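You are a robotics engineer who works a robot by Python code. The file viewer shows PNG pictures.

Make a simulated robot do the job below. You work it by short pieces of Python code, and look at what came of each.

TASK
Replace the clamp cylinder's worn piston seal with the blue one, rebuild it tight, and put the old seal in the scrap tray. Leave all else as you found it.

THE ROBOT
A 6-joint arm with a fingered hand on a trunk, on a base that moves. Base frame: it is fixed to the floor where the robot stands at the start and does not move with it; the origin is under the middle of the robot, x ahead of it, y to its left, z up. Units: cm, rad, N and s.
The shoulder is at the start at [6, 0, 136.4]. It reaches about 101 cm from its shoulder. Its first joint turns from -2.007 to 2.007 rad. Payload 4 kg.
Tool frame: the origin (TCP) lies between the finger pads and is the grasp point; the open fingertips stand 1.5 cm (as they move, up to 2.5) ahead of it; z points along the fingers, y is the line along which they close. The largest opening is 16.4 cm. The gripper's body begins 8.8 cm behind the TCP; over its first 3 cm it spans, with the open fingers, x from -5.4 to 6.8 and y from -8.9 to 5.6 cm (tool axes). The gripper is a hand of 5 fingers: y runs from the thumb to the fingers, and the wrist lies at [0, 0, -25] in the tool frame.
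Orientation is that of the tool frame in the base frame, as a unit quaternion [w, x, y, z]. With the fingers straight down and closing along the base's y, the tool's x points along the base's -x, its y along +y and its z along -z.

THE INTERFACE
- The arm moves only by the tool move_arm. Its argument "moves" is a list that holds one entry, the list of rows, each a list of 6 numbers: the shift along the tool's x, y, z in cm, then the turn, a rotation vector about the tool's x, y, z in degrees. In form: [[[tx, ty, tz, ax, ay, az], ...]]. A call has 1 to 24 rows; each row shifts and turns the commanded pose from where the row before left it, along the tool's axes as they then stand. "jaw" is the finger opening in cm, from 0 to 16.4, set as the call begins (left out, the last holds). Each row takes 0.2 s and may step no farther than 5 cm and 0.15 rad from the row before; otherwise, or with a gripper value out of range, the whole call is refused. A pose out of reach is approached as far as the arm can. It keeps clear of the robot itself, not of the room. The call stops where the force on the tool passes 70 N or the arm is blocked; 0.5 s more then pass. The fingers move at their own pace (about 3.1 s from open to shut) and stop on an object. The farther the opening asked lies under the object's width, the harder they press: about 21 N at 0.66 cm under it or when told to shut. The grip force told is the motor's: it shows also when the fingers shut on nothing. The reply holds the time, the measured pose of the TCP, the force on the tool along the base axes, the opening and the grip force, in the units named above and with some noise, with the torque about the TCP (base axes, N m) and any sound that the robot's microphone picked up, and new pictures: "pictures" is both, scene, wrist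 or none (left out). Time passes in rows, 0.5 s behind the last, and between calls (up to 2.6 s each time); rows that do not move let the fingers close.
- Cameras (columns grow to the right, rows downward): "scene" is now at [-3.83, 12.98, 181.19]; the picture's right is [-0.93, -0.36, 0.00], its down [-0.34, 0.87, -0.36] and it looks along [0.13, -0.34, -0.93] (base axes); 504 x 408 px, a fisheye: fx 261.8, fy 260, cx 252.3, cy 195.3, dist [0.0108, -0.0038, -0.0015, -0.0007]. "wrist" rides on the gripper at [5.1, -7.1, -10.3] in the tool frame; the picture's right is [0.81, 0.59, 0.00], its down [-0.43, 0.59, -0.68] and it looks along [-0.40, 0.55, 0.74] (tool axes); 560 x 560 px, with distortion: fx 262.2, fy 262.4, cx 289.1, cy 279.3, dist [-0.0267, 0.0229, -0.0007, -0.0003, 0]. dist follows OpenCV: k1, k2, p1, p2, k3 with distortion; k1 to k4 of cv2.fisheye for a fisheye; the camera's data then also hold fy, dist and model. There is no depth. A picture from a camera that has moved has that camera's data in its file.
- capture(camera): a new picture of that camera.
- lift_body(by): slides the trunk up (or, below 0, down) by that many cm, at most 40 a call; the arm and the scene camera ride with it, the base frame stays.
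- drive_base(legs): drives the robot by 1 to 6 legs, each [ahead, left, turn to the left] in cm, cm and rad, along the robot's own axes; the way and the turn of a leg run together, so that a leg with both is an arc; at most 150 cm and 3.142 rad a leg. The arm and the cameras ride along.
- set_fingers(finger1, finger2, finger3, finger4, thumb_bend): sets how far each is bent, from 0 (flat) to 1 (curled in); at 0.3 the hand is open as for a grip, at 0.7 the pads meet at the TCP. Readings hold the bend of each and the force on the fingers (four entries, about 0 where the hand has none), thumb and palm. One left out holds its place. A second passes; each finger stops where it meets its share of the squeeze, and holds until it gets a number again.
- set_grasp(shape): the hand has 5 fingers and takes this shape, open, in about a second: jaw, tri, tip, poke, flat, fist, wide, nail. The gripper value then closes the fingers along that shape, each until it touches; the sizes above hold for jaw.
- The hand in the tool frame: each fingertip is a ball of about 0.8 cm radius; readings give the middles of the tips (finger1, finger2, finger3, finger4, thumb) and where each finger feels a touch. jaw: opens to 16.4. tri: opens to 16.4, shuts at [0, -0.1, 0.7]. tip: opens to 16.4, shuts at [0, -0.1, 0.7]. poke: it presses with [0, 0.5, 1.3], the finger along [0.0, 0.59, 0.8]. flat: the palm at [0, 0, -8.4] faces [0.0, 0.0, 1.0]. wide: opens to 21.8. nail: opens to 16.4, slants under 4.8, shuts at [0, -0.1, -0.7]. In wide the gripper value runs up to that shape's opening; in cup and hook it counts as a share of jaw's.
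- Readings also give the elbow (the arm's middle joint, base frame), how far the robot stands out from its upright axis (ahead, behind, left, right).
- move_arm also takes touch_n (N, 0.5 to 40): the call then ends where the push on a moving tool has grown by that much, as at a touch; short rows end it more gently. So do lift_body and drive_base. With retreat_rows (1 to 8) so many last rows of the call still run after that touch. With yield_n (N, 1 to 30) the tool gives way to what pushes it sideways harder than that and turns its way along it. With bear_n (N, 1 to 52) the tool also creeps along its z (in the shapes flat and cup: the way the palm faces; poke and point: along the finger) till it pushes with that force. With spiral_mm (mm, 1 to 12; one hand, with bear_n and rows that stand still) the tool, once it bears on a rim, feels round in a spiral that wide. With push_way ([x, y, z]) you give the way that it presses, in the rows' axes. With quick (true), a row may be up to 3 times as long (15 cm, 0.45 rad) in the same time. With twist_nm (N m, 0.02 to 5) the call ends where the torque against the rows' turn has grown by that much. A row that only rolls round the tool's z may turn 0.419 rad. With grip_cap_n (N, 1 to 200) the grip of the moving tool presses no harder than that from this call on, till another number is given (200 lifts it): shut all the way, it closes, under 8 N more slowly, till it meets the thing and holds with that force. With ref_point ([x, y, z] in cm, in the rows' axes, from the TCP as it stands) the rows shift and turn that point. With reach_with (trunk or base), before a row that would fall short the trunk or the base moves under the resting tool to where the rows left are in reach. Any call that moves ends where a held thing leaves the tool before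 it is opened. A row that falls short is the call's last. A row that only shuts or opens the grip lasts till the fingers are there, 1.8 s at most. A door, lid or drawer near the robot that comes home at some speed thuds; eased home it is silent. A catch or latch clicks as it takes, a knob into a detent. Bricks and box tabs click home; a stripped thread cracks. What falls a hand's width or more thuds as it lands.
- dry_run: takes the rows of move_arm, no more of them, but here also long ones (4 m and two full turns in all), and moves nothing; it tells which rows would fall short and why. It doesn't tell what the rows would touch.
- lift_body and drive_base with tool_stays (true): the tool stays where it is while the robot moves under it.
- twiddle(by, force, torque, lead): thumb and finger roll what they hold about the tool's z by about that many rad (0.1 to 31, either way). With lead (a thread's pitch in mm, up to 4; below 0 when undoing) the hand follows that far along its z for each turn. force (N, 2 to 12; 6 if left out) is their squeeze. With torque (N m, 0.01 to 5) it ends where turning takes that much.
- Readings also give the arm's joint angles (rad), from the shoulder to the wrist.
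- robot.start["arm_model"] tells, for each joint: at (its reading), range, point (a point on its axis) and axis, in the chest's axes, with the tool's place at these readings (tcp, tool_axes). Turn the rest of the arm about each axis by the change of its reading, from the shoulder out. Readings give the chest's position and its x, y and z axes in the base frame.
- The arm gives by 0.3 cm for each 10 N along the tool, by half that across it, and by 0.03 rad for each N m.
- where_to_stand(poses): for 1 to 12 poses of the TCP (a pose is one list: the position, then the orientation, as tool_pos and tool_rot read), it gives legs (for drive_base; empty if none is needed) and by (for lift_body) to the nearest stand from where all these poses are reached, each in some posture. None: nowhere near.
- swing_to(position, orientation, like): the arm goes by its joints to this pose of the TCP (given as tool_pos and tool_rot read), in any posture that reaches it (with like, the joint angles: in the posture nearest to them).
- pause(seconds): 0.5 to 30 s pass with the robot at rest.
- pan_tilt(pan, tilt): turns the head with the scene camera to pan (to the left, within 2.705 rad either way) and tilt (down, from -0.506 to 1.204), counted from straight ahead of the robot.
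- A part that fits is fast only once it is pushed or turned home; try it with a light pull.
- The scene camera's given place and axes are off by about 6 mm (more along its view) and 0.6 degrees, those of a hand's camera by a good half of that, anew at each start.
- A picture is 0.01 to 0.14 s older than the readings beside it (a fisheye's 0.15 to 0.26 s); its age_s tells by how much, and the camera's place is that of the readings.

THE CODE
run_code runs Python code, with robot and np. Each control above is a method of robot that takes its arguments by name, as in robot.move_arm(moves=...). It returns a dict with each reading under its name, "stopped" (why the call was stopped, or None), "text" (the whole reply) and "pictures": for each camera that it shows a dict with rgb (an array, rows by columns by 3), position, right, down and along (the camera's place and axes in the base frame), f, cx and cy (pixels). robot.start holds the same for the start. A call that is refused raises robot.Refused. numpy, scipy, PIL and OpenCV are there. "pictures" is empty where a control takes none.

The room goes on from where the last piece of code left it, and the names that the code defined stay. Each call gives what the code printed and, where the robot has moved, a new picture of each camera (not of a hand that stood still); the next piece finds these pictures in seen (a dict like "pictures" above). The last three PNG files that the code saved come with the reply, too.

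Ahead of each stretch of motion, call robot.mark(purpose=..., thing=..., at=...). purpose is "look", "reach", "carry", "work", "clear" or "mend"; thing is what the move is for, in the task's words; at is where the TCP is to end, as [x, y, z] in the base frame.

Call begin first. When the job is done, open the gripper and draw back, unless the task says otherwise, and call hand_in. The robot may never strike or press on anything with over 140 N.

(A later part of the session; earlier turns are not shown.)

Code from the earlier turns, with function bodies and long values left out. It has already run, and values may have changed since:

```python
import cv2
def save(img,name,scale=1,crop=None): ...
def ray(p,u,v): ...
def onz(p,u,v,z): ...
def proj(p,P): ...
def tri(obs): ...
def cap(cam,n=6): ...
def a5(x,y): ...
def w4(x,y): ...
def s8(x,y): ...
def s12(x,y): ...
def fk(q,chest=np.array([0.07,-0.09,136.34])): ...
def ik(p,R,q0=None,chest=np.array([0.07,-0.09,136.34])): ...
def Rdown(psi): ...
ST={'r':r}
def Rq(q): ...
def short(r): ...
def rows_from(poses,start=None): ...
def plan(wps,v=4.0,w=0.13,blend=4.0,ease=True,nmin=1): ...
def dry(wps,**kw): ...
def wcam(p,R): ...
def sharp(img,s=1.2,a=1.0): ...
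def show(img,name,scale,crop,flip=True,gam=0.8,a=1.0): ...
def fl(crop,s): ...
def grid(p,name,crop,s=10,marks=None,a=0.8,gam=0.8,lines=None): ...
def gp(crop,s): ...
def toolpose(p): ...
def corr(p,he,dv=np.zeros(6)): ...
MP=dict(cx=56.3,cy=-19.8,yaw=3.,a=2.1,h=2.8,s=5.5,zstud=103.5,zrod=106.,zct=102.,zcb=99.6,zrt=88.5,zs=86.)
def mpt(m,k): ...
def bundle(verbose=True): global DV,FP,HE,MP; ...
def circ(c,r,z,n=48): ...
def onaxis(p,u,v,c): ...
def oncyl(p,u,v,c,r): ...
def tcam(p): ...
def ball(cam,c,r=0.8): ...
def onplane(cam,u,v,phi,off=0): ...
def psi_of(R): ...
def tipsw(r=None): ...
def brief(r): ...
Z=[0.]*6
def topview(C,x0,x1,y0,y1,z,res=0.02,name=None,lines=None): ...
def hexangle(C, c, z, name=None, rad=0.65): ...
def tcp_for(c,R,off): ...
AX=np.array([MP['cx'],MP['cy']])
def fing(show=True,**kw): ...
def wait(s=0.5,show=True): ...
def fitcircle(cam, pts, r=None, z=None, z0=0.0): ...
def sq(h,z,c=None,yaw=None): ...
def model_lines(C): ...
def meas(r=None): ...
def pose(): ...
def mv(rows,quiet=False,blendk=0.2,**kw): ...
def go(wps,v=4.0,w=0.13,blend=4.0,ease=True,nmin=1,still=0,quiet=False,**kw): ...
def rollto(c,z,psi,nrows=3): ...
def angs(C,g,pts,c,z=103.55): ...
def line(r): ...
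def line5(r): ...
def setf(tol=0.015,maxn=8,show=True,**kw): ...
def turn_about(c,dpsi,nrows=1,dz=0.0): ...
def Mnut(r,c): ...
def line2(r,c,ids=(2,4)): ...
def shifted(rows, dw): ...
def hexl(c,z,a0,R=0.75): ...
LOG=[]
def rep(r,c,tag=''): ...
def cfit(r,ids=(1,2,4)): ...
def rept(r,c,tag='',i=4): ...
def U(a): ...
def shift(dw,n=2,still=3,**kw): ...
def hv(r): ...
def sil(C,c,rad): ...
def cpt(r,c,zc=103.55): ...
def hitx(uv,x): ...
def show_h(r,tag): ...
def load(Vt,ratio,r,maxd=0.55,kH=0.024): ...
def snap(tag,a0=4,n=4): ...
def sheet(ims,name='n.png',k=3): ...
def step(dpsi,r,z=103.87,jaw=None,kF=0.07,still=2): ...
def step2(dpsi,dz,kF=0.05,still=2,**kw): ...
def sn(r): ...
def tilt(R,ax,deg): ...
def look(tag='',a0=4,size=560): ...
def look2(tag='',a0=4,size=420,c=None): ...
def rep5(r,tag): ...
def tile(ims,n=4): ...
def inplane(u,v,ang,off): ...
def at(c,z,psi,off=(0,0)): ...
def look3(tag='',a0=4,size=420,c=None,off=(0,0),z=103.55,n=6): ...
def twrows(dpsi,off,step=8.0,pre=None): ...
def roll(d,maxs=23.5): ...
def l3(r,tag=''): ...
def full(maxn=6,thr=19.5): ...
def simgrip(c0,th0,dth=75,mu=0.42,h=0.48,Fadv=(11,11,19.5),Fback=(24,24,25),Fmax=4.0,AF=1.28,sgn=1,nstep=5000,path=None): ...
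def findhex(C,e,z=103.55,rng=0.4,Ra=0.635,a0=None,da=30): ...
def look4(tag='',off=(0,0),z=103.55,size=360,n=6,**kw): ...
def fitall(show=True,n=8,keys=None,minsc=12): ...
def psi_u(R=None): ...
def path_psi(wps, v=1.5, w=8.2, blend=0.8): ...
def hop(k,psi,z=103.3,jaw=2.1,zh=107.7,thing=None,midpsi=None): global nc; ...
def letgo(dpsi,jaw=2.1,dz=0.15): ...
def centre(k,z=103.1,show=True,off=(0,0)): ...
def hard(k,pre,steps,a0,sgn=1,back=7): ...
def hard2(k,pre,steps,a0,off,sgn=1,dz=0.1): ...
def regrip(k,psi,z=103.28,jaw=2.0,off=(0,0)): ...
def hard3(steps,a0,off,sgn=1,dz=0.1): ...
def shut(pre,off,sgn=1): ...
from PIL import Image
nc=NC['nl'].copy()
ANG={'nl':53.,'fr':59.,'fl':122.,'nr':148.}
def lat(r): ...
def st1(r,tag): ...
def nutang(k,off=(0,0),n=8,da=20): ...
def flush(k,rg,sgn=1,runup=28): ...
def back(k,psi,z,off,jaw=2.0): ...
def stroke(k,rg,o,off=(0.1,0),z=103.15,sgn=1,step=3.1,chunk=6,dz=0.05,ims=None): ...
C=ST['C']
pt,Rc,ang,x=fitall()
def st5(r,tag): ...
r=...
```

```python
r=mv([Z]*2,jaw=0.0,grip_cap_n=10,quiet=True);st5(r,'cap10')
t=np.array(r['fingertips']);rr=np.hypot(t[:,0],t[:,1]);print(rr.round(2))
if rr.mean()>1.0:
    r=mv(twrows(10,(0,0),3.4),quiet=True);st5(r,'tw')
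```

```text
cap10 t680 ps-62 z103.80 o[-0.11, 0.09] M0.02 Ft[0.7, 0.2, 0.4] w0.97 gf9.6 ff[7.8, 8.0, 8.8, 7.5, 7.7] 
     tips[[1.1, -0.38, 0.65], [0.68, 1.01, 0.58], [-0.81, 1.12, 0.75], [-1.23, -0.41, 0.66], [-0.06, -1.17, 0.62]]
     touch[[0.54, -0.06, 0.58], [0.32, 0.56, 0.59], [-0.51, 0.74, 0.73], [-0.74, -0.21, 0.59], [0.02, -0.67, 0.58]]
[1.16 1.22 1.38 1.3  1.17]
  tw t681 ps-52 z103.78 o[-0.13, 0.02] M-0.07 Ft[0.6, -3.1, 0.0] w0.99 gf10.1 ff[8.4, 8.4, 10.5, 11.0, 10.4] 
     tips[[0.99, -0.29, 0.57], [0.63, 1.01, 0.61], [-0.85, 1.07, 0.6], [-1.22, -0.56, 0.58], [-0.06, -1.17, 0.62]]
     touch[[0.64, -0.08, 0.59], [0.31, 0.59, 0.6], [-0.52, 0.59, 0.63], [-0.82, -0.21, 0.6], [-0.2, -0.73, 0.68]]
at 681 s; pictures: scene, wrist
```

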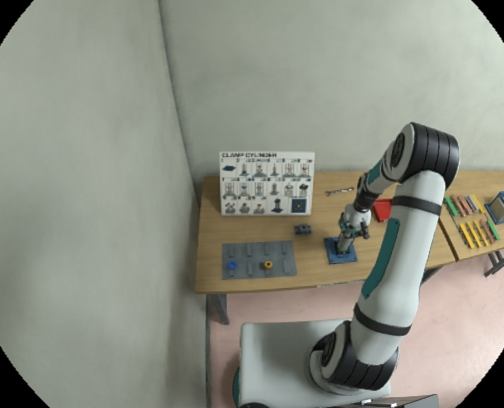

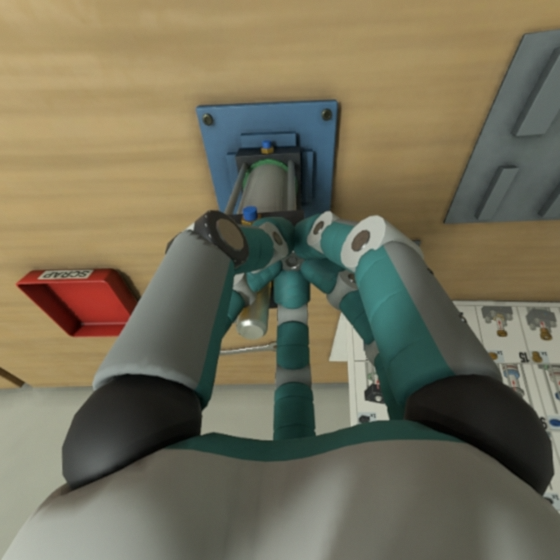

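```python
r=mv([[0,0,-0.04,0,0,0]]*2,jaw=0.0,grip_cap_n=15,quiet=True);st5(r,'cap15')
t=np.array(r['fingertips']);rr=np.hypot(t[:,0],t[:,1]);print(rr.round(2))
if rr.mean()>1.0:
    r=mv(twrows(8,(0,0),4.1),quiet=True);st5(r,'tw')
    im=look3('tw',a0=56);sheet([im],k=1)
```

```text
cap15 t682 ps-52 z103.83 o[-0.06, 0.07] M-0.08 Ft[-0.2, 0.5, 3.0] w0.92 gf15.1 ff[11.6, 11.5, 15.0, 16.0, 13.4] 
     tips[[1.03, -0.18, 0.59], [0.63, 1.01, 0.61], [-0.85, 1.07, 0.6], [-1.22, -0.56, 0.58], [-0.01, -0.99, 0.64]]
     touch[[0.51, -0.09, 0.56], [0.27, 0.6, 0.61], [-0.57, 0.61, 0.65], [-0.76, -0.18, 0.64], [-0.2, -0.63, 0.65]]
[1.05 1.19 1.37 1.34 0.99]
  tw t683 ps-45 z104.03 o[-0.11, 0.08] M-0.09 Ft[0.2, 0.6, 1.6] w0.91 gf15.2 ff[10.3, 10.2, 13.2, 15.7, 10.7] 
     tips[[0.81, -0.15, 0.47], [0.47, 0.7, 0.39], [-0.62, 0.84, 0.56], [-1.03, -0.44, 0.54], [-0.03, -0.74, 0.41]]
     touch[[0.47, -0.14, 0.52], [0.41, 0.47, 0.52], [-0.6, 0.62, 0.54], [-0.91, -0.18, 0.74], [-0.12, -0.59, 0.39]]
at 683 s; pictures: scene, wrist, n.png
```

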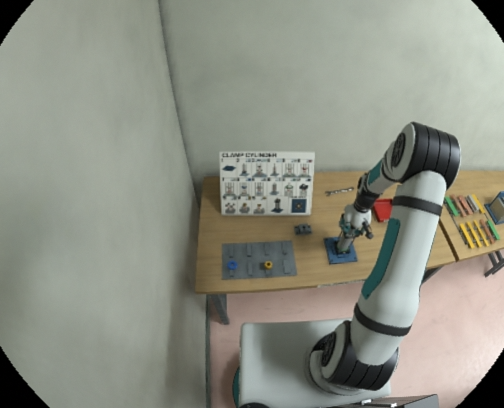

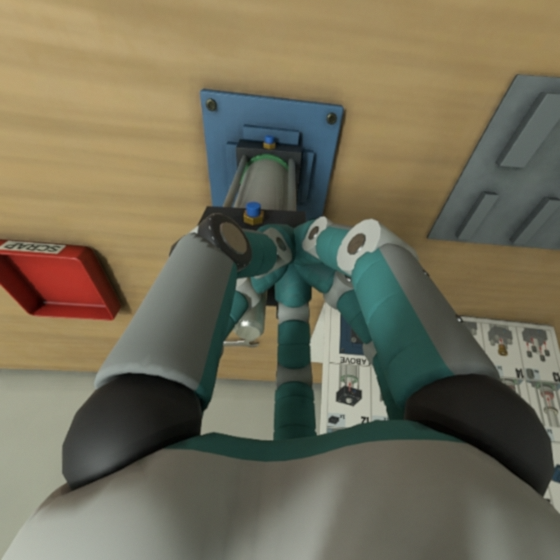

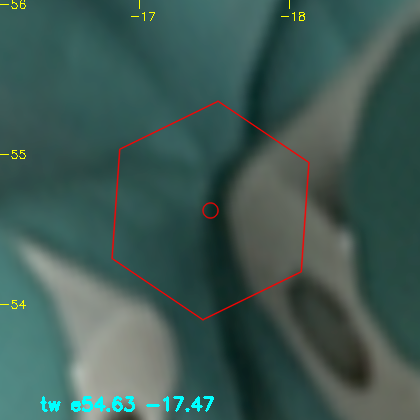

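```python
robot.mark(purpose='reach',thing='near-left nut',at=[float(nc[0]),float(nc[1]),103.92])
ST['cmd']=meas()
r=mv([Z,Z,Z]+[[0,0,0,0,0,6]]*3,jaw=2.6,quiet=True);st5(r,'open')
im,o,d=nutang('nl',da=28);print(ANG,o,d);sheet([im,look3('',a0=ANG['nl'],size=360)],k=2)
```

```text
open t687 ps-63 z103.91 o[0.09, -0.01] M0.01 Ft[0.8, 0.6, -0.6] w2.65 gf0.0 ff[0.0, 0.0, 0.2, 0.6, 0.0] 
     tips[[2.04, -0.72, 0.74], [1.18, 1.7, 0.64], [-1.2, 1.57, 0.6], [-2.06, -0.64, 0.63], [-0.01, -2.1, 0.56]]
     touch[None, None, None, [-3.24, -1.17, 0.39], None]
{'nl': 54.0, 'fr': 59.0, 'fl': 122.0, 'nr': 148.0} [0.05316269 0.02781389] -2.0
at 687 s; pictures: scene, wrist, n.png
```

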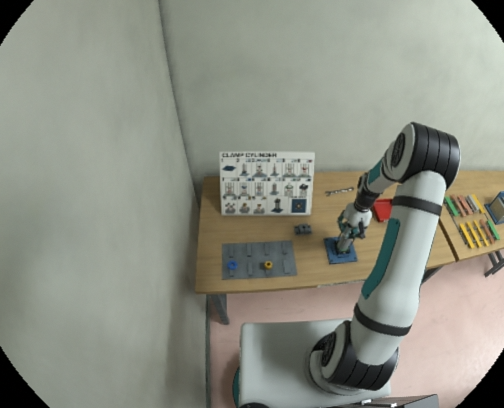

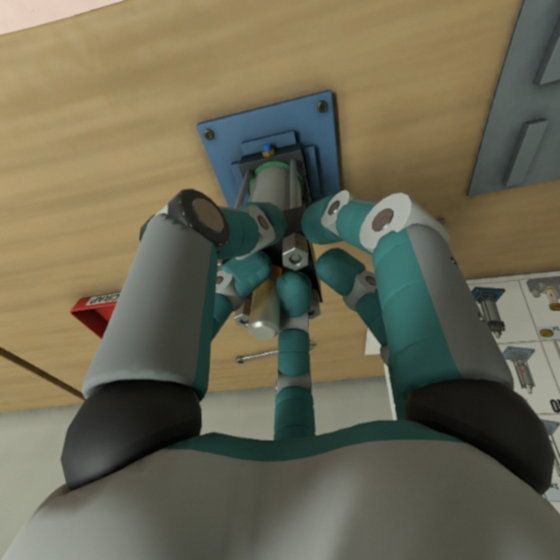

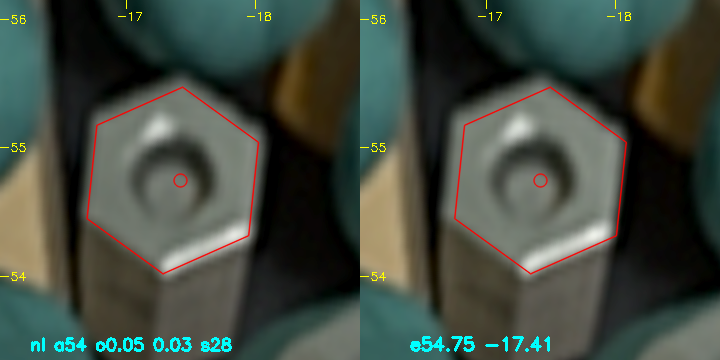

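```python
robot.mark(purpose='work',thing='near-left nut (undo)',at=[float(nc[0]),float(nc[1]),103.85])
r=go([at(nc,103.85,-71)],v=0.5,w=0.05,ease=False,quiet=True,jaw=1.9,grip_cap_n=11);st5(r,'back')
r=mv([Z]*5,jaw=0.0,grip_cap_n=11,quiet=True);st5(r,'grip')
t=np.array(r['fingertips']);rr=np.hypot(t[:,0],t[:,1]);print(rr.round(2))
if rr.mean()>1.0 and r['grasp_force']>7:
    r=mv(twrows(28,(0,0),5.7),quiet=True);st5(r,'tw')
    im=look3('tw',a0=54);sheet([im],k=1)
```

```text
back t688 ps-71 z103.88 o[-0.04, 0.01] M0.05 Ft[1.4, 0.7, -1.3] w2.31 gf8.3 ff[4.3, 3.3, 3.4, 2.8, 2.0] 
     tips[[1.26, -0.55, 0.42], [0.76, 1.07, 0.32], [-0.63, 1.09, 0.25], [-1.2, -0.39, 0.26], [-0.01, -1.43, 0.41]]
     touch[[0.7, -0.19, 0.43], [0.44, 0.67, 0.41], [-0.44, 0.67, 0.28], [-0.65, -0.11, 0.38], [0.11, -0.62, 0.4]]
  grip t689 ps-71 z103.88 o[-0.03, 0.01] M0.05 Ft[2.3, 0.1, 0.0] w2.23 gf11.1 ff[7.9, 6.0, 6.5, 5.3, 4.8] 
     tips[[1.13, -0.37, 0.37], [0.8, 1.02, 0.34], [-0.7, 0.99, 0.26], [-1.2, -0.39, 0.26], [-0.01, -1.27, 0.2]]
     touch[[0.75, -0.06, 0.36], [0.52, 0.63, 0.36], [-0.33, 0.66, 0.29], [-0.64, -0.07, 0.32], [-0.05, -0.68, 0.35]]
[1.19 1.3  1.21 1.26 1.27]
  tw t691 ps-43 z103.88 o[-0.09, 0.01] M-0.11 Ft[1.7, -0.2, 0.0] w2.26 gf11.3 ff[6.8, 5.7, 6.0, 7.7, 5.5] 
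     tips[[1.17, -0.18, 0.3], [0.56, 1.23, 0.36], [-0.7, 0.99, 0.26], [-1.26, -0.56, 0.35], [-0.01, -1.27, 0.2]]
     touch[[0.69, 0.02, 0.29], [0.23, 0.57, 0.35], [-0.49, 0.53, 0.36], [-0.73, -0.3, 0.41], [-0.16, -0.78, 0.41]]
at 691 s; pictures: scene, wrist, n.png
```

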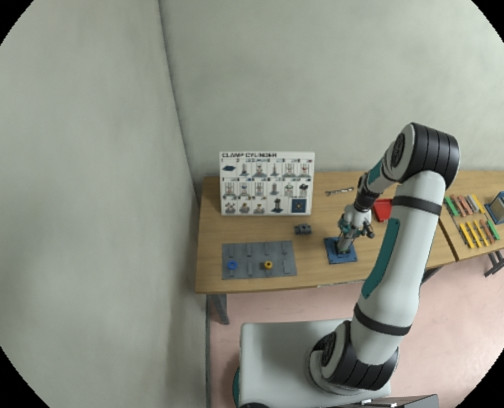

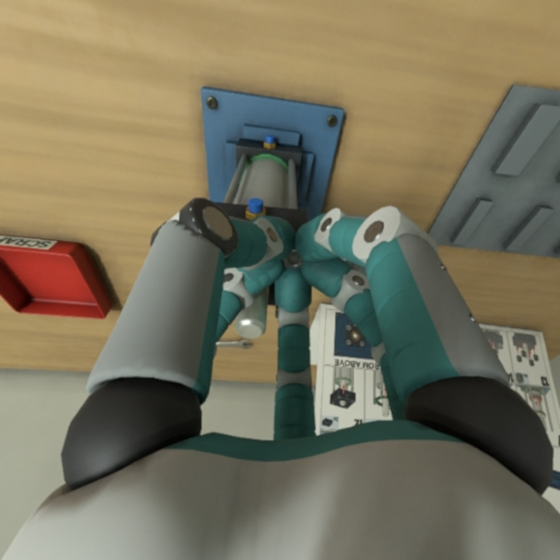

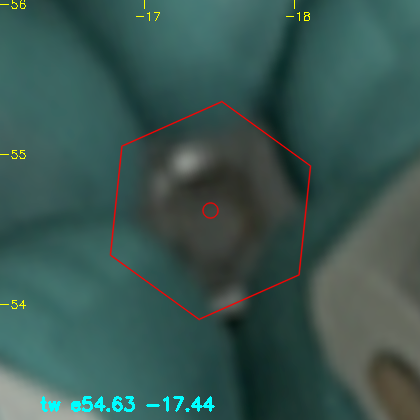

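```python
r=mv([Z,Z]+twrows(8,(0,0),4.1),jaw=0.0,grip_cap_n=21,quiet=True);st5(r,'tw')
im=look3('tw',a0=54);sheet([im],k=1)
```

```text
tw t692 ps-35 z103.81 o[0.13, 0.13] M-0.47 Ft[2.3, -0.4, 0.8] w2.26 gf20.8 ff[15.5, 14.1, 16.0, 24.9, 12.6] 
     tips[[1.18, -0.08, 0.22], [0.44, 0.99, 0.26], [-0.7, 0.83, 0.33], [-1.09, -0.54, 0.31], [-0.02, -1.25, 0.29]]
     touch[[0.66, -0.07, 0.27], [0.21, 0.63, 0.22], [-0.35, 0.48, 0.29], [-0.74, -0.37, 0.33], [0.01, -0.7, 0.29]]
at 692 s; pictures: scene, wrist, n.png
```

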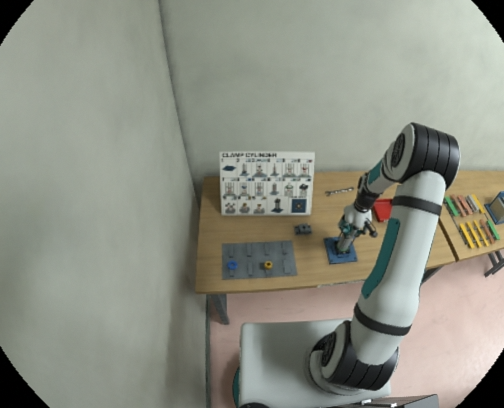

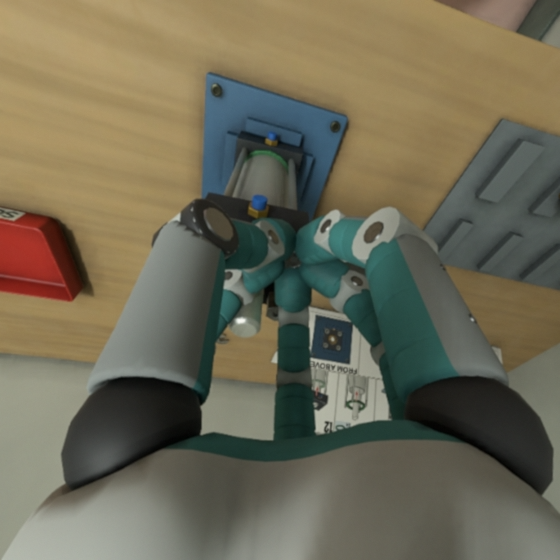

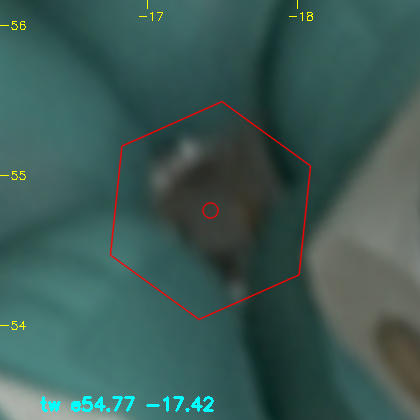

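```python
robot.mark(purpose='reach',thing='near-left nut',at=[float(nc[0]),float(nc[1]),103.9])
ST['cmd']=meas()
r=mv([[0,0,0,0,0,3],[0,0,0,0,0,3],[0,0,-0.05,0,0,2]]+[[0,0,-0.03,0,0,7]]*4,jaw=2.6,quiet=True);st5(r,'open')
im,o,d=nutang('nl',da=28);print(ANG,o,d);sheet([im,look3('',a0=ANG['nl'],size=360)],k=2)
```

```text
open t694 ps-72 z103.98 o[0.07, 0.01] M0.06 Ft[1.9, 0.4, 0.2] w2.57 gf0.1 ff[2.1, 1.1, 1.4, 0.3, 0.8] 
     tips[[1.43, -0.26, 0.3], [0.74, 1.23, 0.29], [-0.79, 1.14, 0.31], [-1.2, -0.63, 0.37], [0.1, -1.4, 0.29]]
     touch[[0.71, -0.13, 0.46], [0.37, 0.64, 0.48], [-0.98, 1.11, 0.0], [-0.61, -0.55, 0.38], [0.01, -0.79, 0.39]]
{'nl': 82.0, 'fr': 59.0, 'fl': 122.0, 'nr': 148.0} [ 0.019805   -0.05663705] 28.0
at 694 s; pictures: scene, wrist, n.png
```

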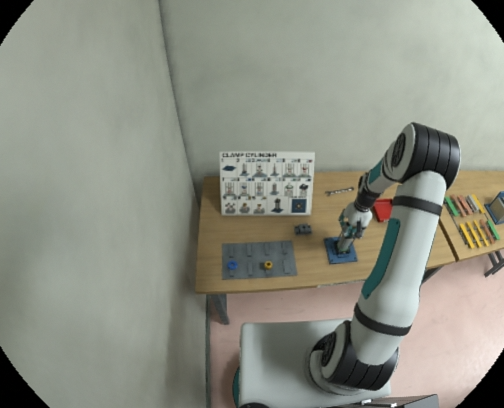

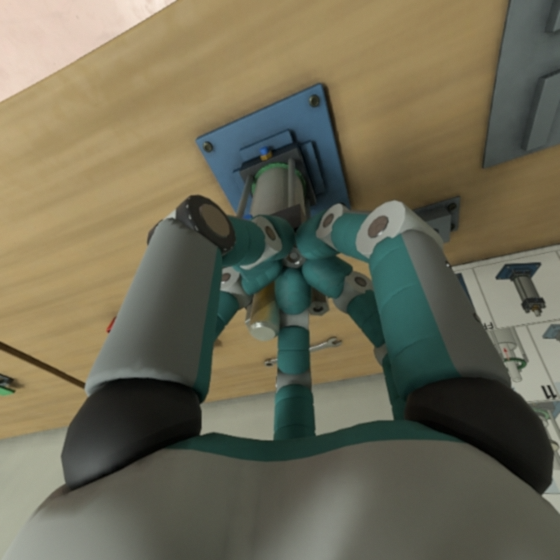

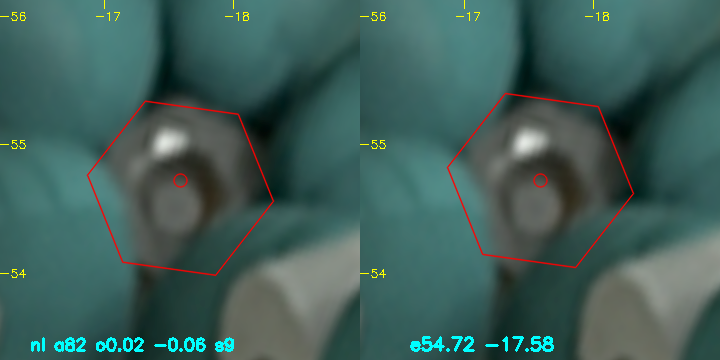

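```python
ANG['nl']=58.
r=mv([[0,0,-0.25,0,0,-3]]*2+[Z],jaw=3.3,quiet=True);st5(r,'open')
im,o,d=nutang('nl',da=28);print(ANG,o,d);sheet([im,look3('',a0=ANG['nl'],size=360)],k=2)
```

```text
open t696 ps-65 z104.53 o[-0.06, -0.05] M0.01 Ft[-1.2, 0.6, 0.4] w3.23 gf0.0 ff[0.0, 0.0, 0.0, 0.1, 0.0] 
     tips[[1.6, -0.26, 0.4], [0.77, 1.46, 0.25], [-0.97, 1.34, 0.28], [-1.52, -0.79, 0.27], [0.03, -1.7, 0.3]]
     touchNone
{'nl': 62.0, 'fr': 59.0, 'fl': 122.0, 'nr': 148.0} [-0.07424051 -0.12364552] 4.0
at 696 s; pictures: scene, wrist, n.png
```

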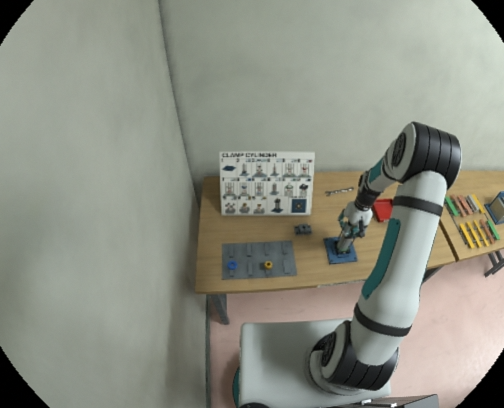

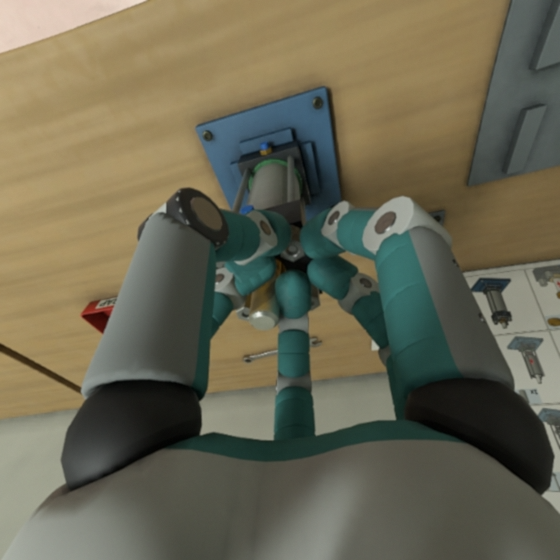

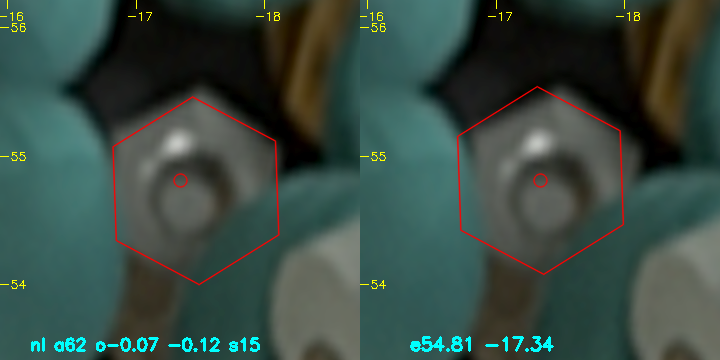

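```python
ANG['nl']=60.
robot.mark(purpose='work',thing='near-left nut (undo)',at=[float(nc[0]),float(nc[1]),103.82])
r=go([at(nc,103.82,-70)],v=0.4,w=0.05,ease=False,quiet=True);st5(r,'down')
r=mv([Z]*7,jaw=0.0,grip_cap_n=200,quiet=True);st5(r,'grip')
t=np.array(r['fingertips']);rr=np.hypot(t[:,0],t[:,1]);print(rr.round(2))
if rr.mean()>1.0 and r['grasp_force']>15:
    r=mv(twrows(30,(0,0),5.1),quiet=True);st5(r,'tw')
    im=look3('tw',a0=60);sheet([im],k=1)
```

```text
down t697 ps-70 z103.80 o[-0.29, -0.07] M0.04 Ft[-0.1, -0.0, 0.1] w3.23 gf0.1 ff[0.0, 0.1, 0.1, 0.0, 0.0] 
     tips[[2.08, -0.51, 0.58], [1.21, 1.75, 0.59], [-1.22, 1.66, 0.46], [-2.04, -0.81, 0.66], [-0.06, -2.25, 0.61]]
     touchNone
  grip t699 ps-70 z103.85 o[-0.3, -0.05] M0.00 Ft[0.3, -1.9, -2.5] w0.87 gf20.8 ff[16.4, 16.5, 18.6, 18.6, 15.0] 
     tips[[0.68, -0.39, 0.32], [0.69, 0.47, 0.47], [-0.25, 0.94, 0.67], [-1.03, -0.41, 0.51], [-0.06, -0.79, 0.37]]
     touch[[0.41, -0.23, 0.51], [0.29, 0.46, 1.25], [-0.48, 0.71, 1.21], [-0.73, -0.09, 1.03], [-0.02, -0.61, 0.36]]
[0.78 0.83 0.97 1.11 0.79]
at 699 s; pictures: scene, wrist
```

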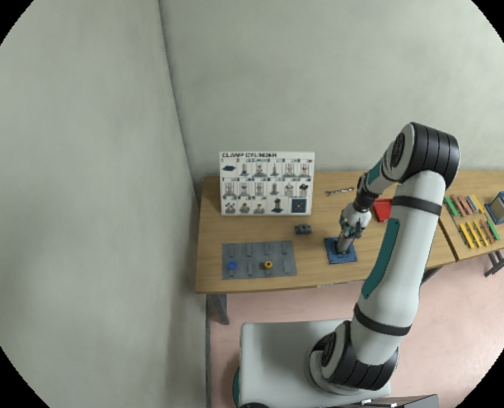

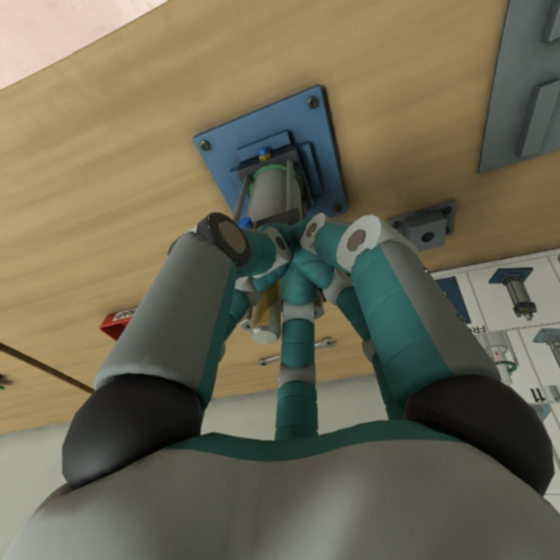

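```python
rows=twrows(16,(0,0),4.1)
for q in rows[:2]: q[0]-=0.1
r=mv(rows,quiet=True);st5(r,'tw')
if min(r['finger forces'][:5])>5 and np.hypot(*r['force'][:2])<6:
    r=mv(twrows(12,(0,0),4.1),quiet=True);st5(r,'tw')
```

```text
tw t701 ps-54 z103.89 o[0.07, 0.05] M-0.06 Ft[2.9, -0.9, -3.1] w0.86 gf20.9 ff[17.0, 18.0, 19.6, 20.1, 13.8] 
     tips[[0.65, -0.17, 0.35], [0.62, 0.61, 0.46], [-0.52, 0.86, 0.67], [-0.9, -0.51, 0.67], [-0.02, -0.66, 0.42]]
     touch[[0.35, -0.1, 0.39], [0.26, 0.47, 0.93], [-0.52, 0.62, 1.06], [-0.88, -0.14, 1.17], [0.03, -0.65, 0.38]]
  tw t702 ps-42 z104.31 o[-0.13, 0.02] M-0.19 Ft[5.7, -2.1, -11.6] w0.92 gf20.6 ff[15.5, 16.8, 21.9, 20.5, 33.9] 
     tips[[0.52, -0.24, 0.28], [0.56, 0.61, 0.36], [-0.19, 1.04, 0.51], [-0.98, -0.36, 0.56], [0.01, -0.61, 0.39]]
     touch[[0.27, -0.27, 1.14], [0.12, 0.67, 1.24], [-0.3, 0.81, 1.21], [-0.97, -0.24, 1.19], [-0.36, -0.63, 1.01]]
at 702 s; pictures: scene, wrist
```

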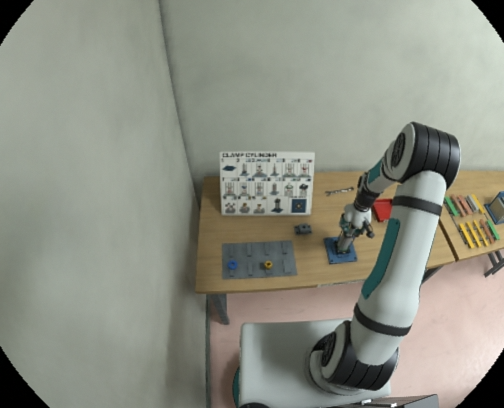

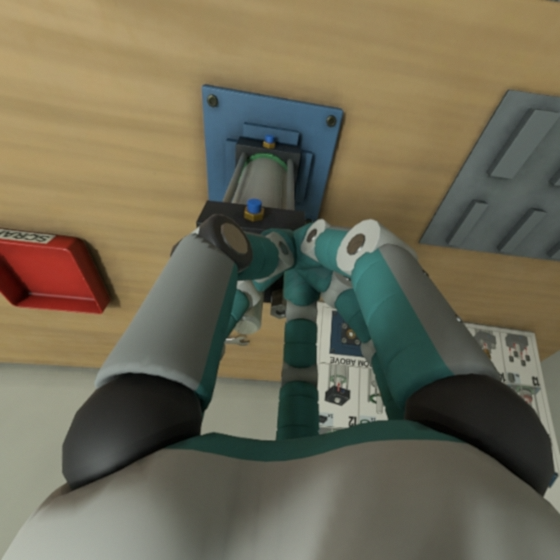

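```python
robot.mark(purpose='reach',thing='near-left nut',at=[float(nc[0]),float(nc[1]),104.1])
r=mv([Z,Z,Z]+[[0,0,-0.08,0,0,6]]*3+[Z],jaw=2.5,quiet=True);st5(r,'open')
im,o,d=nutang('nl',da=28);print(ANG,o,d);sheet([im,look3('',a0=ANG['nl'],size=360)],k=2)
```

```text
open t705 ps-60 z104.12 o[0.13, -0.14] M-0.05 Ft[0.6, -1.4, 0.1] w2.55 gf0.1 ff[0.0, 0.0, 0.1, 0.1, 0.1] 
     tips[[2.04, -0.55, 0.58], [1.17, 1.74, 0.54], [-1.16, 1.65, 0.6], [-1.82, -0.59, 0.67], [0.02, -2.14, 0.73]]
     touchNone
{'nl': 58.0, 'fr': 59.0, 'fl': 122.0, 'nr': 148.0} [ 0.04066527 -0.0688936 ] -2.0
at 705 s; pictures: scene, wrist, n.png
```

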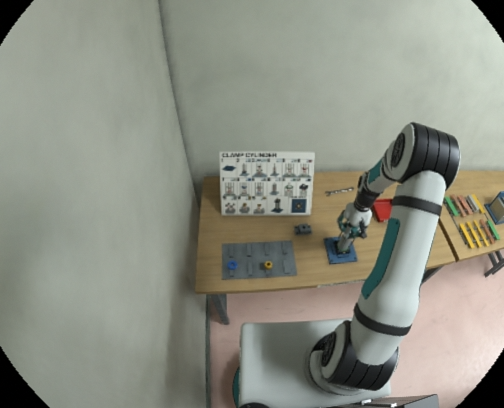

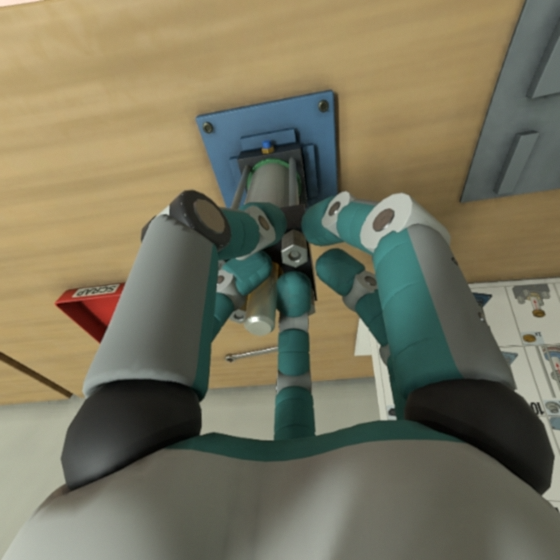

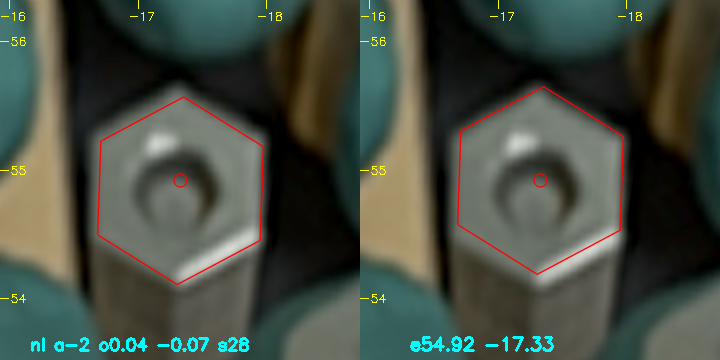

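```python
ANG['nl']=60.
robot.mark(purpose='work',thing='near-left nut (undo)',at=[float(nc[0]),float(nc[1]),103.8])
ST['cmd']=meas()
r=go([at(nc,103.8,-72)],v=0.4,w=0.06,ease=False,quiet=True);st5(r,'down')
r=mv([Z]*3,jaw=0.0,grip_cap_n=11,quiet=True);st5(r,'grip')
t=np.array(r['fingertips']);rr=np.hypot(t[:,0],t[:,1]);print(rr.round(2))
if r['grip_width']>1.8:
    r=mv([Z]*2+twrows(30,(0,0),5.1),jaw=0.0,grip_cap_n=200,quiet=True);st5(r,'tw')
    im=look3('tw',a0=60);sheet([im],k=1)
```

```text
down t706 ps-72 z103.66 o[-0.17, 0.06] M0.00 Ft[-0.6, 1.0, -1.2] w2.52 gf0.0 ff[0.0, 0.0, 0.0, 0.0, 0.0] 
     tips[[2.04, -0.55, 0.58], [1.17, 1.74, 0.54], [-1.16, 1.65, 0.6], [-1.82, -0.59, 0.67], [0.02, -2.14, 0.73]]
     touchNone
  grip t708 ps-71 z104.19 o[-0.11, 0.2] M0.06 Ft[-1.6, -2.1, -2.9] w0.01 gf10.0 ff[8.4, 10.7, 12.5, 11.9, 12.9] stopped in row 3: the force on the tool passed its limit at 86 N (the readings are from after the stop); the commanded pose is now the measured one
     tips[[0.77, -0.43, 0.57], [0.9, 0.57, 0.79], [-0.63, 0.84, 0.73], [-0.71, -0.13, 0.99], [-0.04, -0.57, 0.6]]
     touch[[0.51, -0.34, 0.92], [0.57, 0.74, 1.17], [-0.46, 0.75, 0.86], [-0.58, -0.16, 1.04], [-0.01, -0.41, 0.76]]
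[0.88 1.07 1.05 0.72 0.57]
at 708 s; hardest force stop 86 N; pictures: scene, wrist
```

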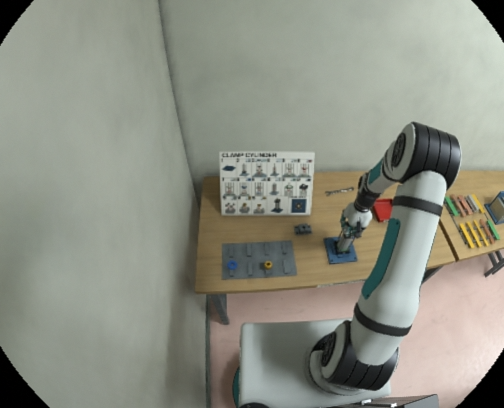

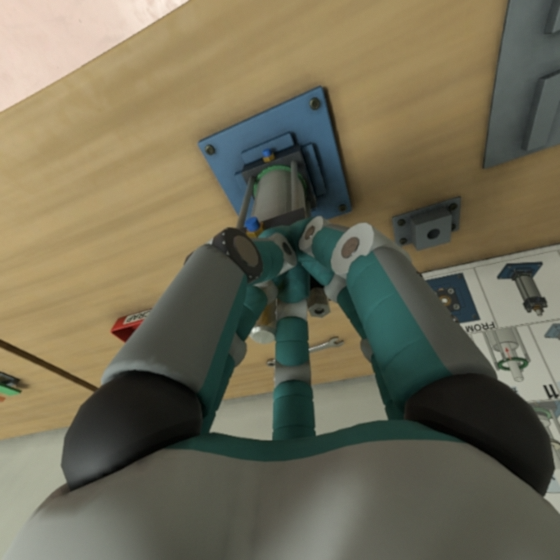

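```python
robot.mark(purpose='mend',thing='near-left nut (let go after the stop)',at=[float(nc[0]),float(nc[1]),104.0])
r=mv([Z,Z,Z],jaw=2.5,quiet=True);st5(r,'open')
def sync(n=3):
    # mean of the measured pose from the camera's data (no motion)
    W=cap('wrist',10);pc,Rc=toolpose(W);return pc,Rc
pc,Rc=sync();print(pc,psi_of(Rc),ST['cmd'][0])
im,o,d=nutang('nl',da=28);print(ANG,o,d);sheet([im],k=1)
```

```text
open t711 ps-71 z104.10 o[-0.22, 0.2] M-0.04 Ft[-0.1, 0.3, 0.0] w2.64 gf0.0 ff[0.0, 0.0, 0.4, 0.0, 0.0] 
     tips[[2.05, -0.68, 0.67], [1.27, 1.61, 0.62], [-1.32, 1.74, 0.73], [-1.97, -0.56, 0.55], [-0.02, -2.16, 0.62]]
     touch[None, None, [-2.26, 1.94, 0.17], None, None]
[ 54.49892894 -17.40255248 104.02103551] -71.24021603662099 [ 54.492 -17.32  104.172]
{'nl': 52.0, 'fr': 59.0, 'fl': 122.0, 'nr': 148.0} [-0.03251865  0.15793204] -8.0
at 711 s; pictures: scene, wrist, n.png
```

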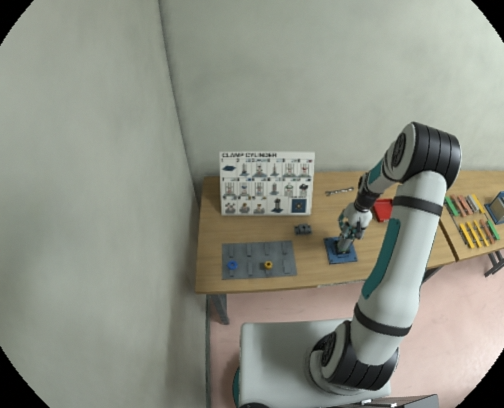

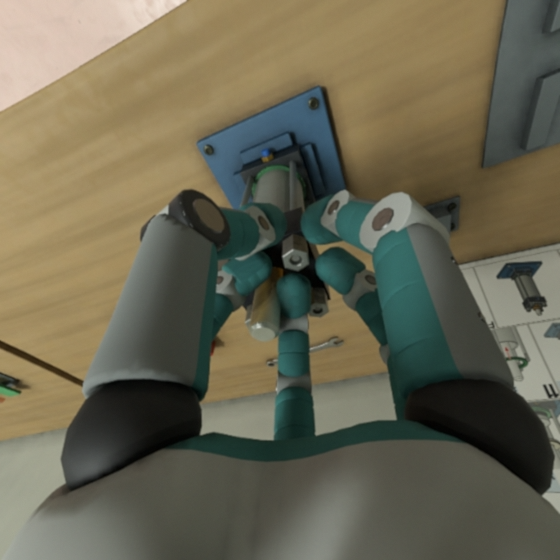

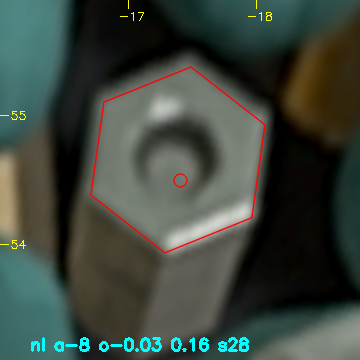

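```python
C=ST['C']
a=topview(C,52.5,61.5,-24,-15,102.2,res=0.0125,lines=[sq(2.9,102.2)])
b=topview(C,51,63,-25.4,-13.4,88.6,res=0.0125*12/9,lines=[sq(2.9,88.6)])
Image.fromarray(np.hstack([a[:720,:720],b[:720,:720]])).save('n.png')
print(MP)
```

```text
{'cx': np.float64(56.96840645909454), 'cy': np.float64(-19.391150876050087), 'yaw': np.float64(3.6446517256383486), 'a': np.float64(2.1383292453196927), 'h': np.float64(2.9498595319056635), 's': np.float64(5.486976029090411), 'zstud': np.float64(103.47518226697248), 'zrod': np.float64(106.39765816040182), 'zct': np.float64(102.20151195964172), 'zcb': np.float64(99.65641107133673), 'zrt': np.float64(88.59391404490418), 'zs': np.float64(86.40206720405999), 'znut': np.float64(103.5461934017803)}
at 711 s; pictures: n.png
```

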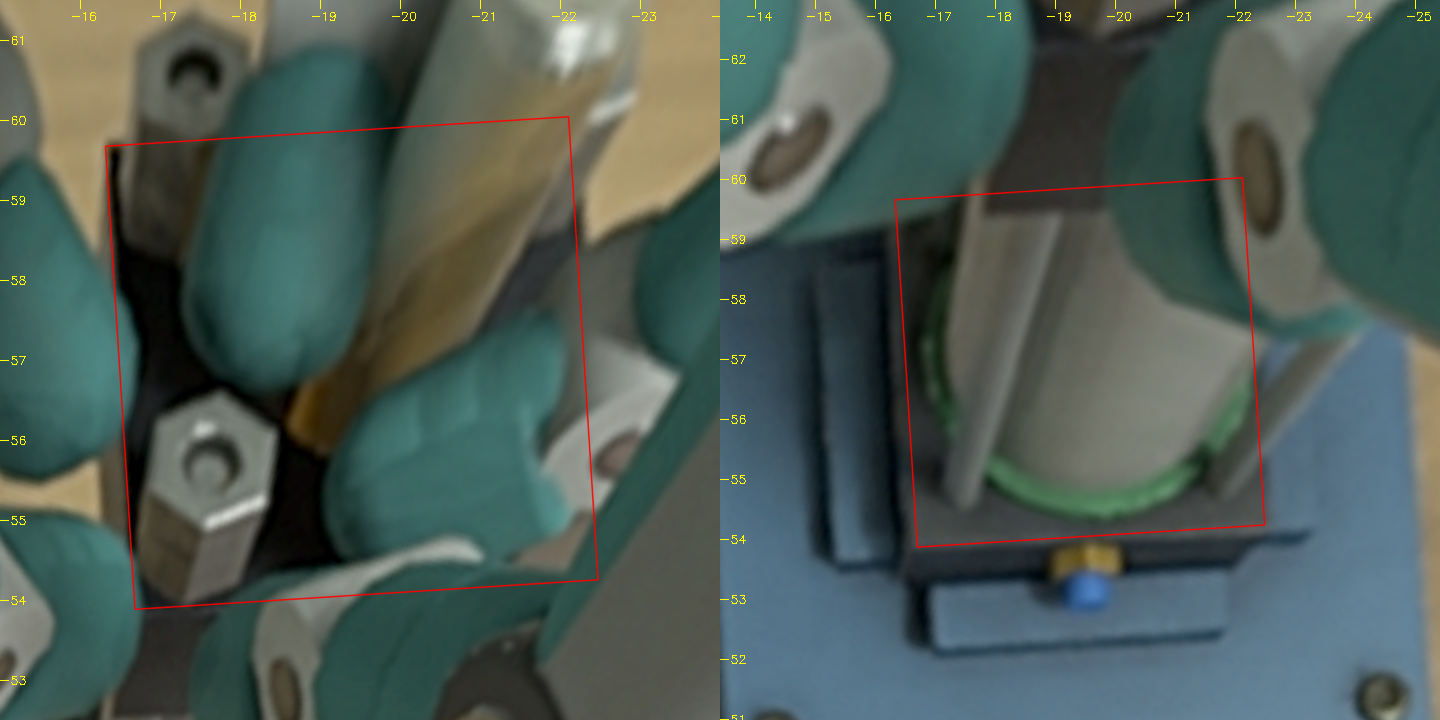

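```python
ANG['nl']=52.
robot.mark(purpose='work',thing='near-left nut (undo)',at=[float(nc[0]),float(nc[1]),103.9])
ST['cmd']=(np.array([54.50,-17.39,104.05]),Rdown(-71.2))
r=mv([[-0.02,0.07,0.08,0,0,2]]*2,quiet=True);st5(r,'down')
if r['tool_pos'][2]>103.75:
    r=mv([Z]*3,jaw=0.0,grip_cap_n=11,quiet=True);st5(r,'grip')
    t=np.array(r['fingertips']);rr=np.hypot(t[:,0],t[:,1]);print(rr.round(2))
```

```text
down t712 ps-75 z103.89 o[-0.14, -0.04] M0.03 Ft[0.9, 1.2, -0.7] w2.68 gf0.1 ff[0.1, 0.0, 0.6, 0.0, 0.0] 
     tips[[2.05, -0.68, 0.67], [1.27, 1.61, 0.62], [-1.33, 1.78, 0.6], [-1.97, -0.56, 0.55], [-0.02, -2.16, 0.62]]
     touch[None, None, [-2.26, 1.96, 0.02], None, None]
  grip t713 ps-75 z103.87 o[-0.1, -0.02] M0.07 Ft[1.3, -0.6, 0.3] w0.81 gf10.8 ff[11.2, 12.8, 9.7, 10.4, 10.7] 
     tips[[1.19, -0.46, 0.77], [0.8, 1.1, 0.82], [-0.68, 1.09, 0.61], [-1.14, -0.31, 0.72], [0.04, -1.06, 0.63]]
     touch[[0.67, -0.09, 0.67], [0.45, 0.74, 0.8], [-0.3, 0.67, 0.62], [-0.64, -0.03, 0.67], [0.15, -0.63, 0.67]]
[1.28 1.36 1.28 1.18 1.06]
at 713 s; pictures: scene, wrist
```

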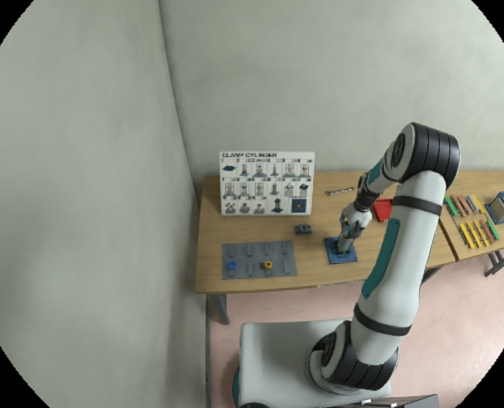

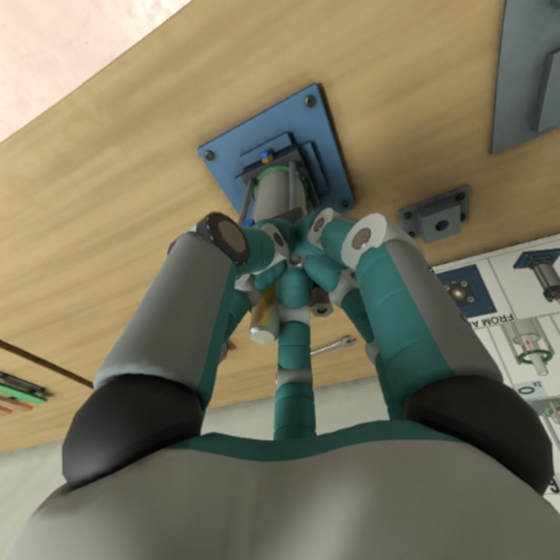

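```python
r=mv(twrows(24,(0,0),6.1),quiet=True);st5(r,'tw')
t=np.array(r['fingertips']);rr=np.hypot(t[:,0],t[:,1]);print(rr.round(2))
if rr.mean()>1.05:
    r=mv(twrows(10,(0,0),5.1),quiet=True,jaw=0.0,grip_cap_n=13);st5(r,'tw')
    t=np.array(r['fingertips']);rr=np.hypot(t[:,0],t[:,1]);print(rr.round(2))
im=look3('tw',a0=52);sheet([im],k=1)
```

```text
tw t714 ps-51 z103.90 o[-0.11, 0.08] M-0.09 Ft[-0.2, -1.2, -1.9] w0.69 gf11.3 ff[10.5, 10.0, 11.5, 12.1, 8.9] 
     tips[[1.1, -0.25, 0.74], [0.74, 1.11, 0.7], [-0.92, 1.04, 0.57], [-1.07, -0.62, 0.68], [0.05, -1.05, 0.62]]
     touch[[0.61, -0.06, 0.73], [0.37, 0.72, 0.71], [-0.6, 0.58, 0.62], [-0.73, -0.22, 0.68], [-0.15, -0.63, 0.63]]
[1.13 1.33 1.39 1.24 1.05]
  tw t715 ps-41 z103.91 o[-0.17, 0.04] M-0.08 Ft[2.5, -0.5, 0.1] w0.71 gf12.9 ff[10.0, 9.5, 11.9, 13.9, 11.5] 
     tips[[0.94, -0.04, 0.5], [0.38, 0.8, 0.48], [-0.63, 0.97, 0.49], [-0.96, -0.56, 0.61], [-0.03, -0.87, 0.54]]
     touch[[0.4, -0.13, 0.56], [0.19, 0.61, 0.44], [-0.44, 0.65, 0.46], [-0.8, -0.34, 0.73], [-0.1, -0.58, 0.42]]
[0.94 0.89 1.16 1.11 0.87]
at 715 s; pictures: scene, wrist, n.png
```

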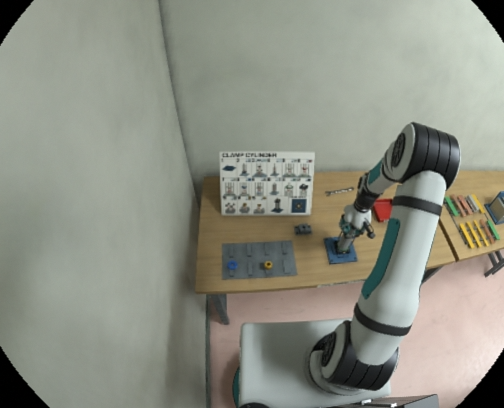

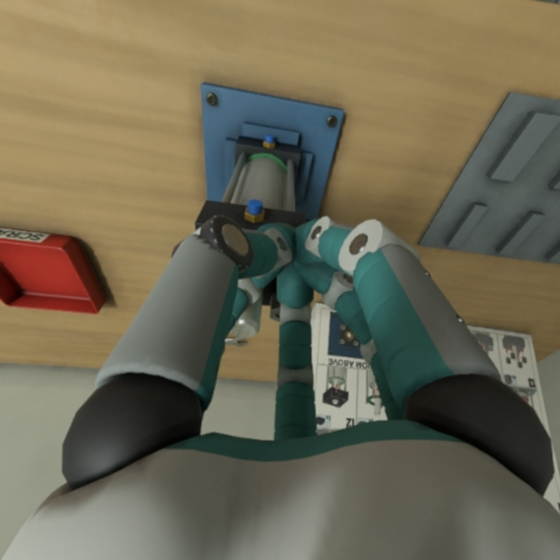

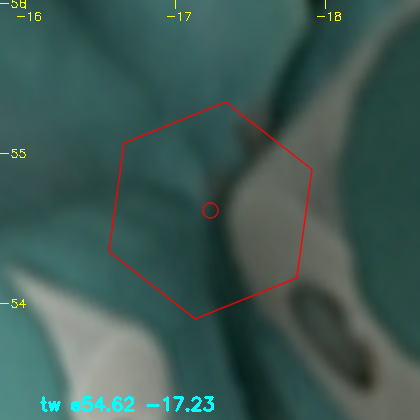

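```python
robot.mark(purpose='reach',thing='near-left nut',at=[float(nc[0]),float(nc[1]),104.1])
r=mv([Z,Z,Z]+[[0,0,-0.08,0,0,6]]*3+[Z],jaw=2.5,quiet=True);st5(r,'open')
im,o,d=nutang('nl',da=28);print(ANG,o,d);C=ST['C']
a=topview(C,52.5,61.5,-24,-15,102.2,res=0.0125,lines=[sq(2.9,102.2)])
b=topview(C,51,63,-25.4,-13.4,88.6,res=0.0125*12/9,lines=[sq(2.9,88.6)])
Image.fromarray(np.hstack([cv2.resize(im,(720,720)),a[:720,:720],b[:720,:720]])).save('n.png')
```

```text
open t718 ps-59 z104.15 o[0.06, 0.04] M0.02 Ft[0.5, -0.4, -0.3] w2.61 gf0.2 ff[0.0, 0.0, 0.0, 0.0, 0.0] 
     tips[[2.02, -0.6, 0.71], [1.2, 1.58, 0.66], [-1.21, 1.8, 0.63], [-2.03, -0.64, 0.67], [-0.04, -1.96, 0.61]]
     touchNone
{'nl': 54.0, 'fr': 59.0, 'fl': 122.0, 'nr': 148.0} [ 0.00638216 -0.08921473] 2.0
at 718 s; pictures: scene, wrist
```

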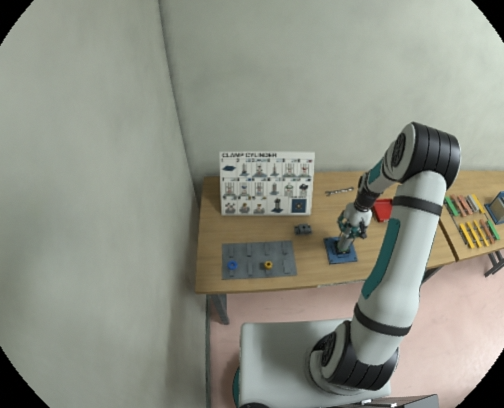

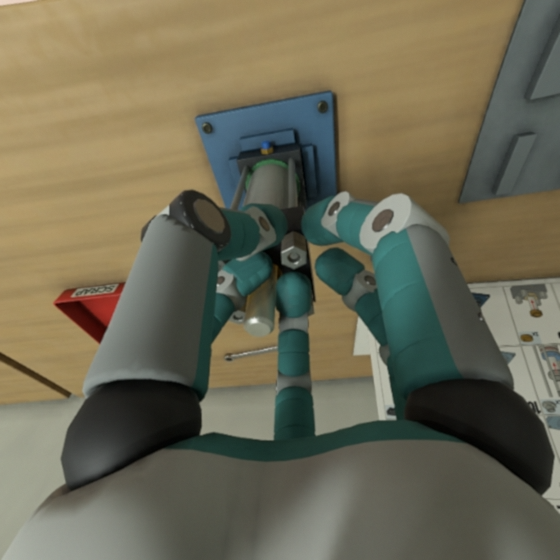

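```python
robot.mark(purpose='work',thing='near-left nut (undo)',at=[float(nc[0]),float(nc[1]),103.88])
print(ST['cmd'][0],toolpose(ST['C'])[0])
r=go([at(nc,103.88,-70)],v=0.4,w=0.07,ease=False,quiet=True,jaw=2.95);st5(r,'down')
ff=r['finger forces']
if r['tool_pos'][2]>103.75 and ff[2]>0.25 and ff[3]>0.25:
    r=mv([Z]*3,jaw=1.9,grip_cap_n=11,quiet=True);st5(r,'grip')
    t=np.array(r['fingertips']);rr=np.hypot(t[:,0],t[:,1]);print(rr.round(2))
```

```text
[ 54.65209723 -17.35624039 104.13643187] [ 55.11876366 -17.69723672 104.02448083]
  down t719 ps-70 z103.93 o[0.05, -0.15] M0.02 Ft[1.0, 0.9, -1.8] w3.0 gf0.1 ff[0.0, 0.1, 0.3, 1.7, 0.1] 
     tips[[2.17, -0.71, 0.65], [1.26, 1.84, 0.6], [-1.3, 1.86, 0.57], [-1.99, -0.55, 0.59], [0.01, -2.22, 0.62]]
     touch[None, None, [-2.13, 1.65, 0.42], [-3.27, -1.1, 0.4], None]
  grip t720 ps-70 z103.89 o[0.07, -0.12] M0.03 Ft[0.8, -0.2, 0.3] w2.03 gf3.1 ff[1.9, 0.8, 0.6, 1.2, 0.3] 
     tips[[1.35, -0.49, 0.5], [0.79, 1.09, 0.54], [-0.87, 1.2, 0.39], [-1.3, -0.48, 0.5], [-0.06, -1.5, 0.51]]
     touch[[0.79, -0.14, 0.54], [0.47, 0.55, 0.48], [-0.77, 0.96, 0.27], [-0.57, -0.18, 0.55], None]
[1.44 1.35 1.48 1.39 1.5 ]
at 720 s; pictures: scene, wrist
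```

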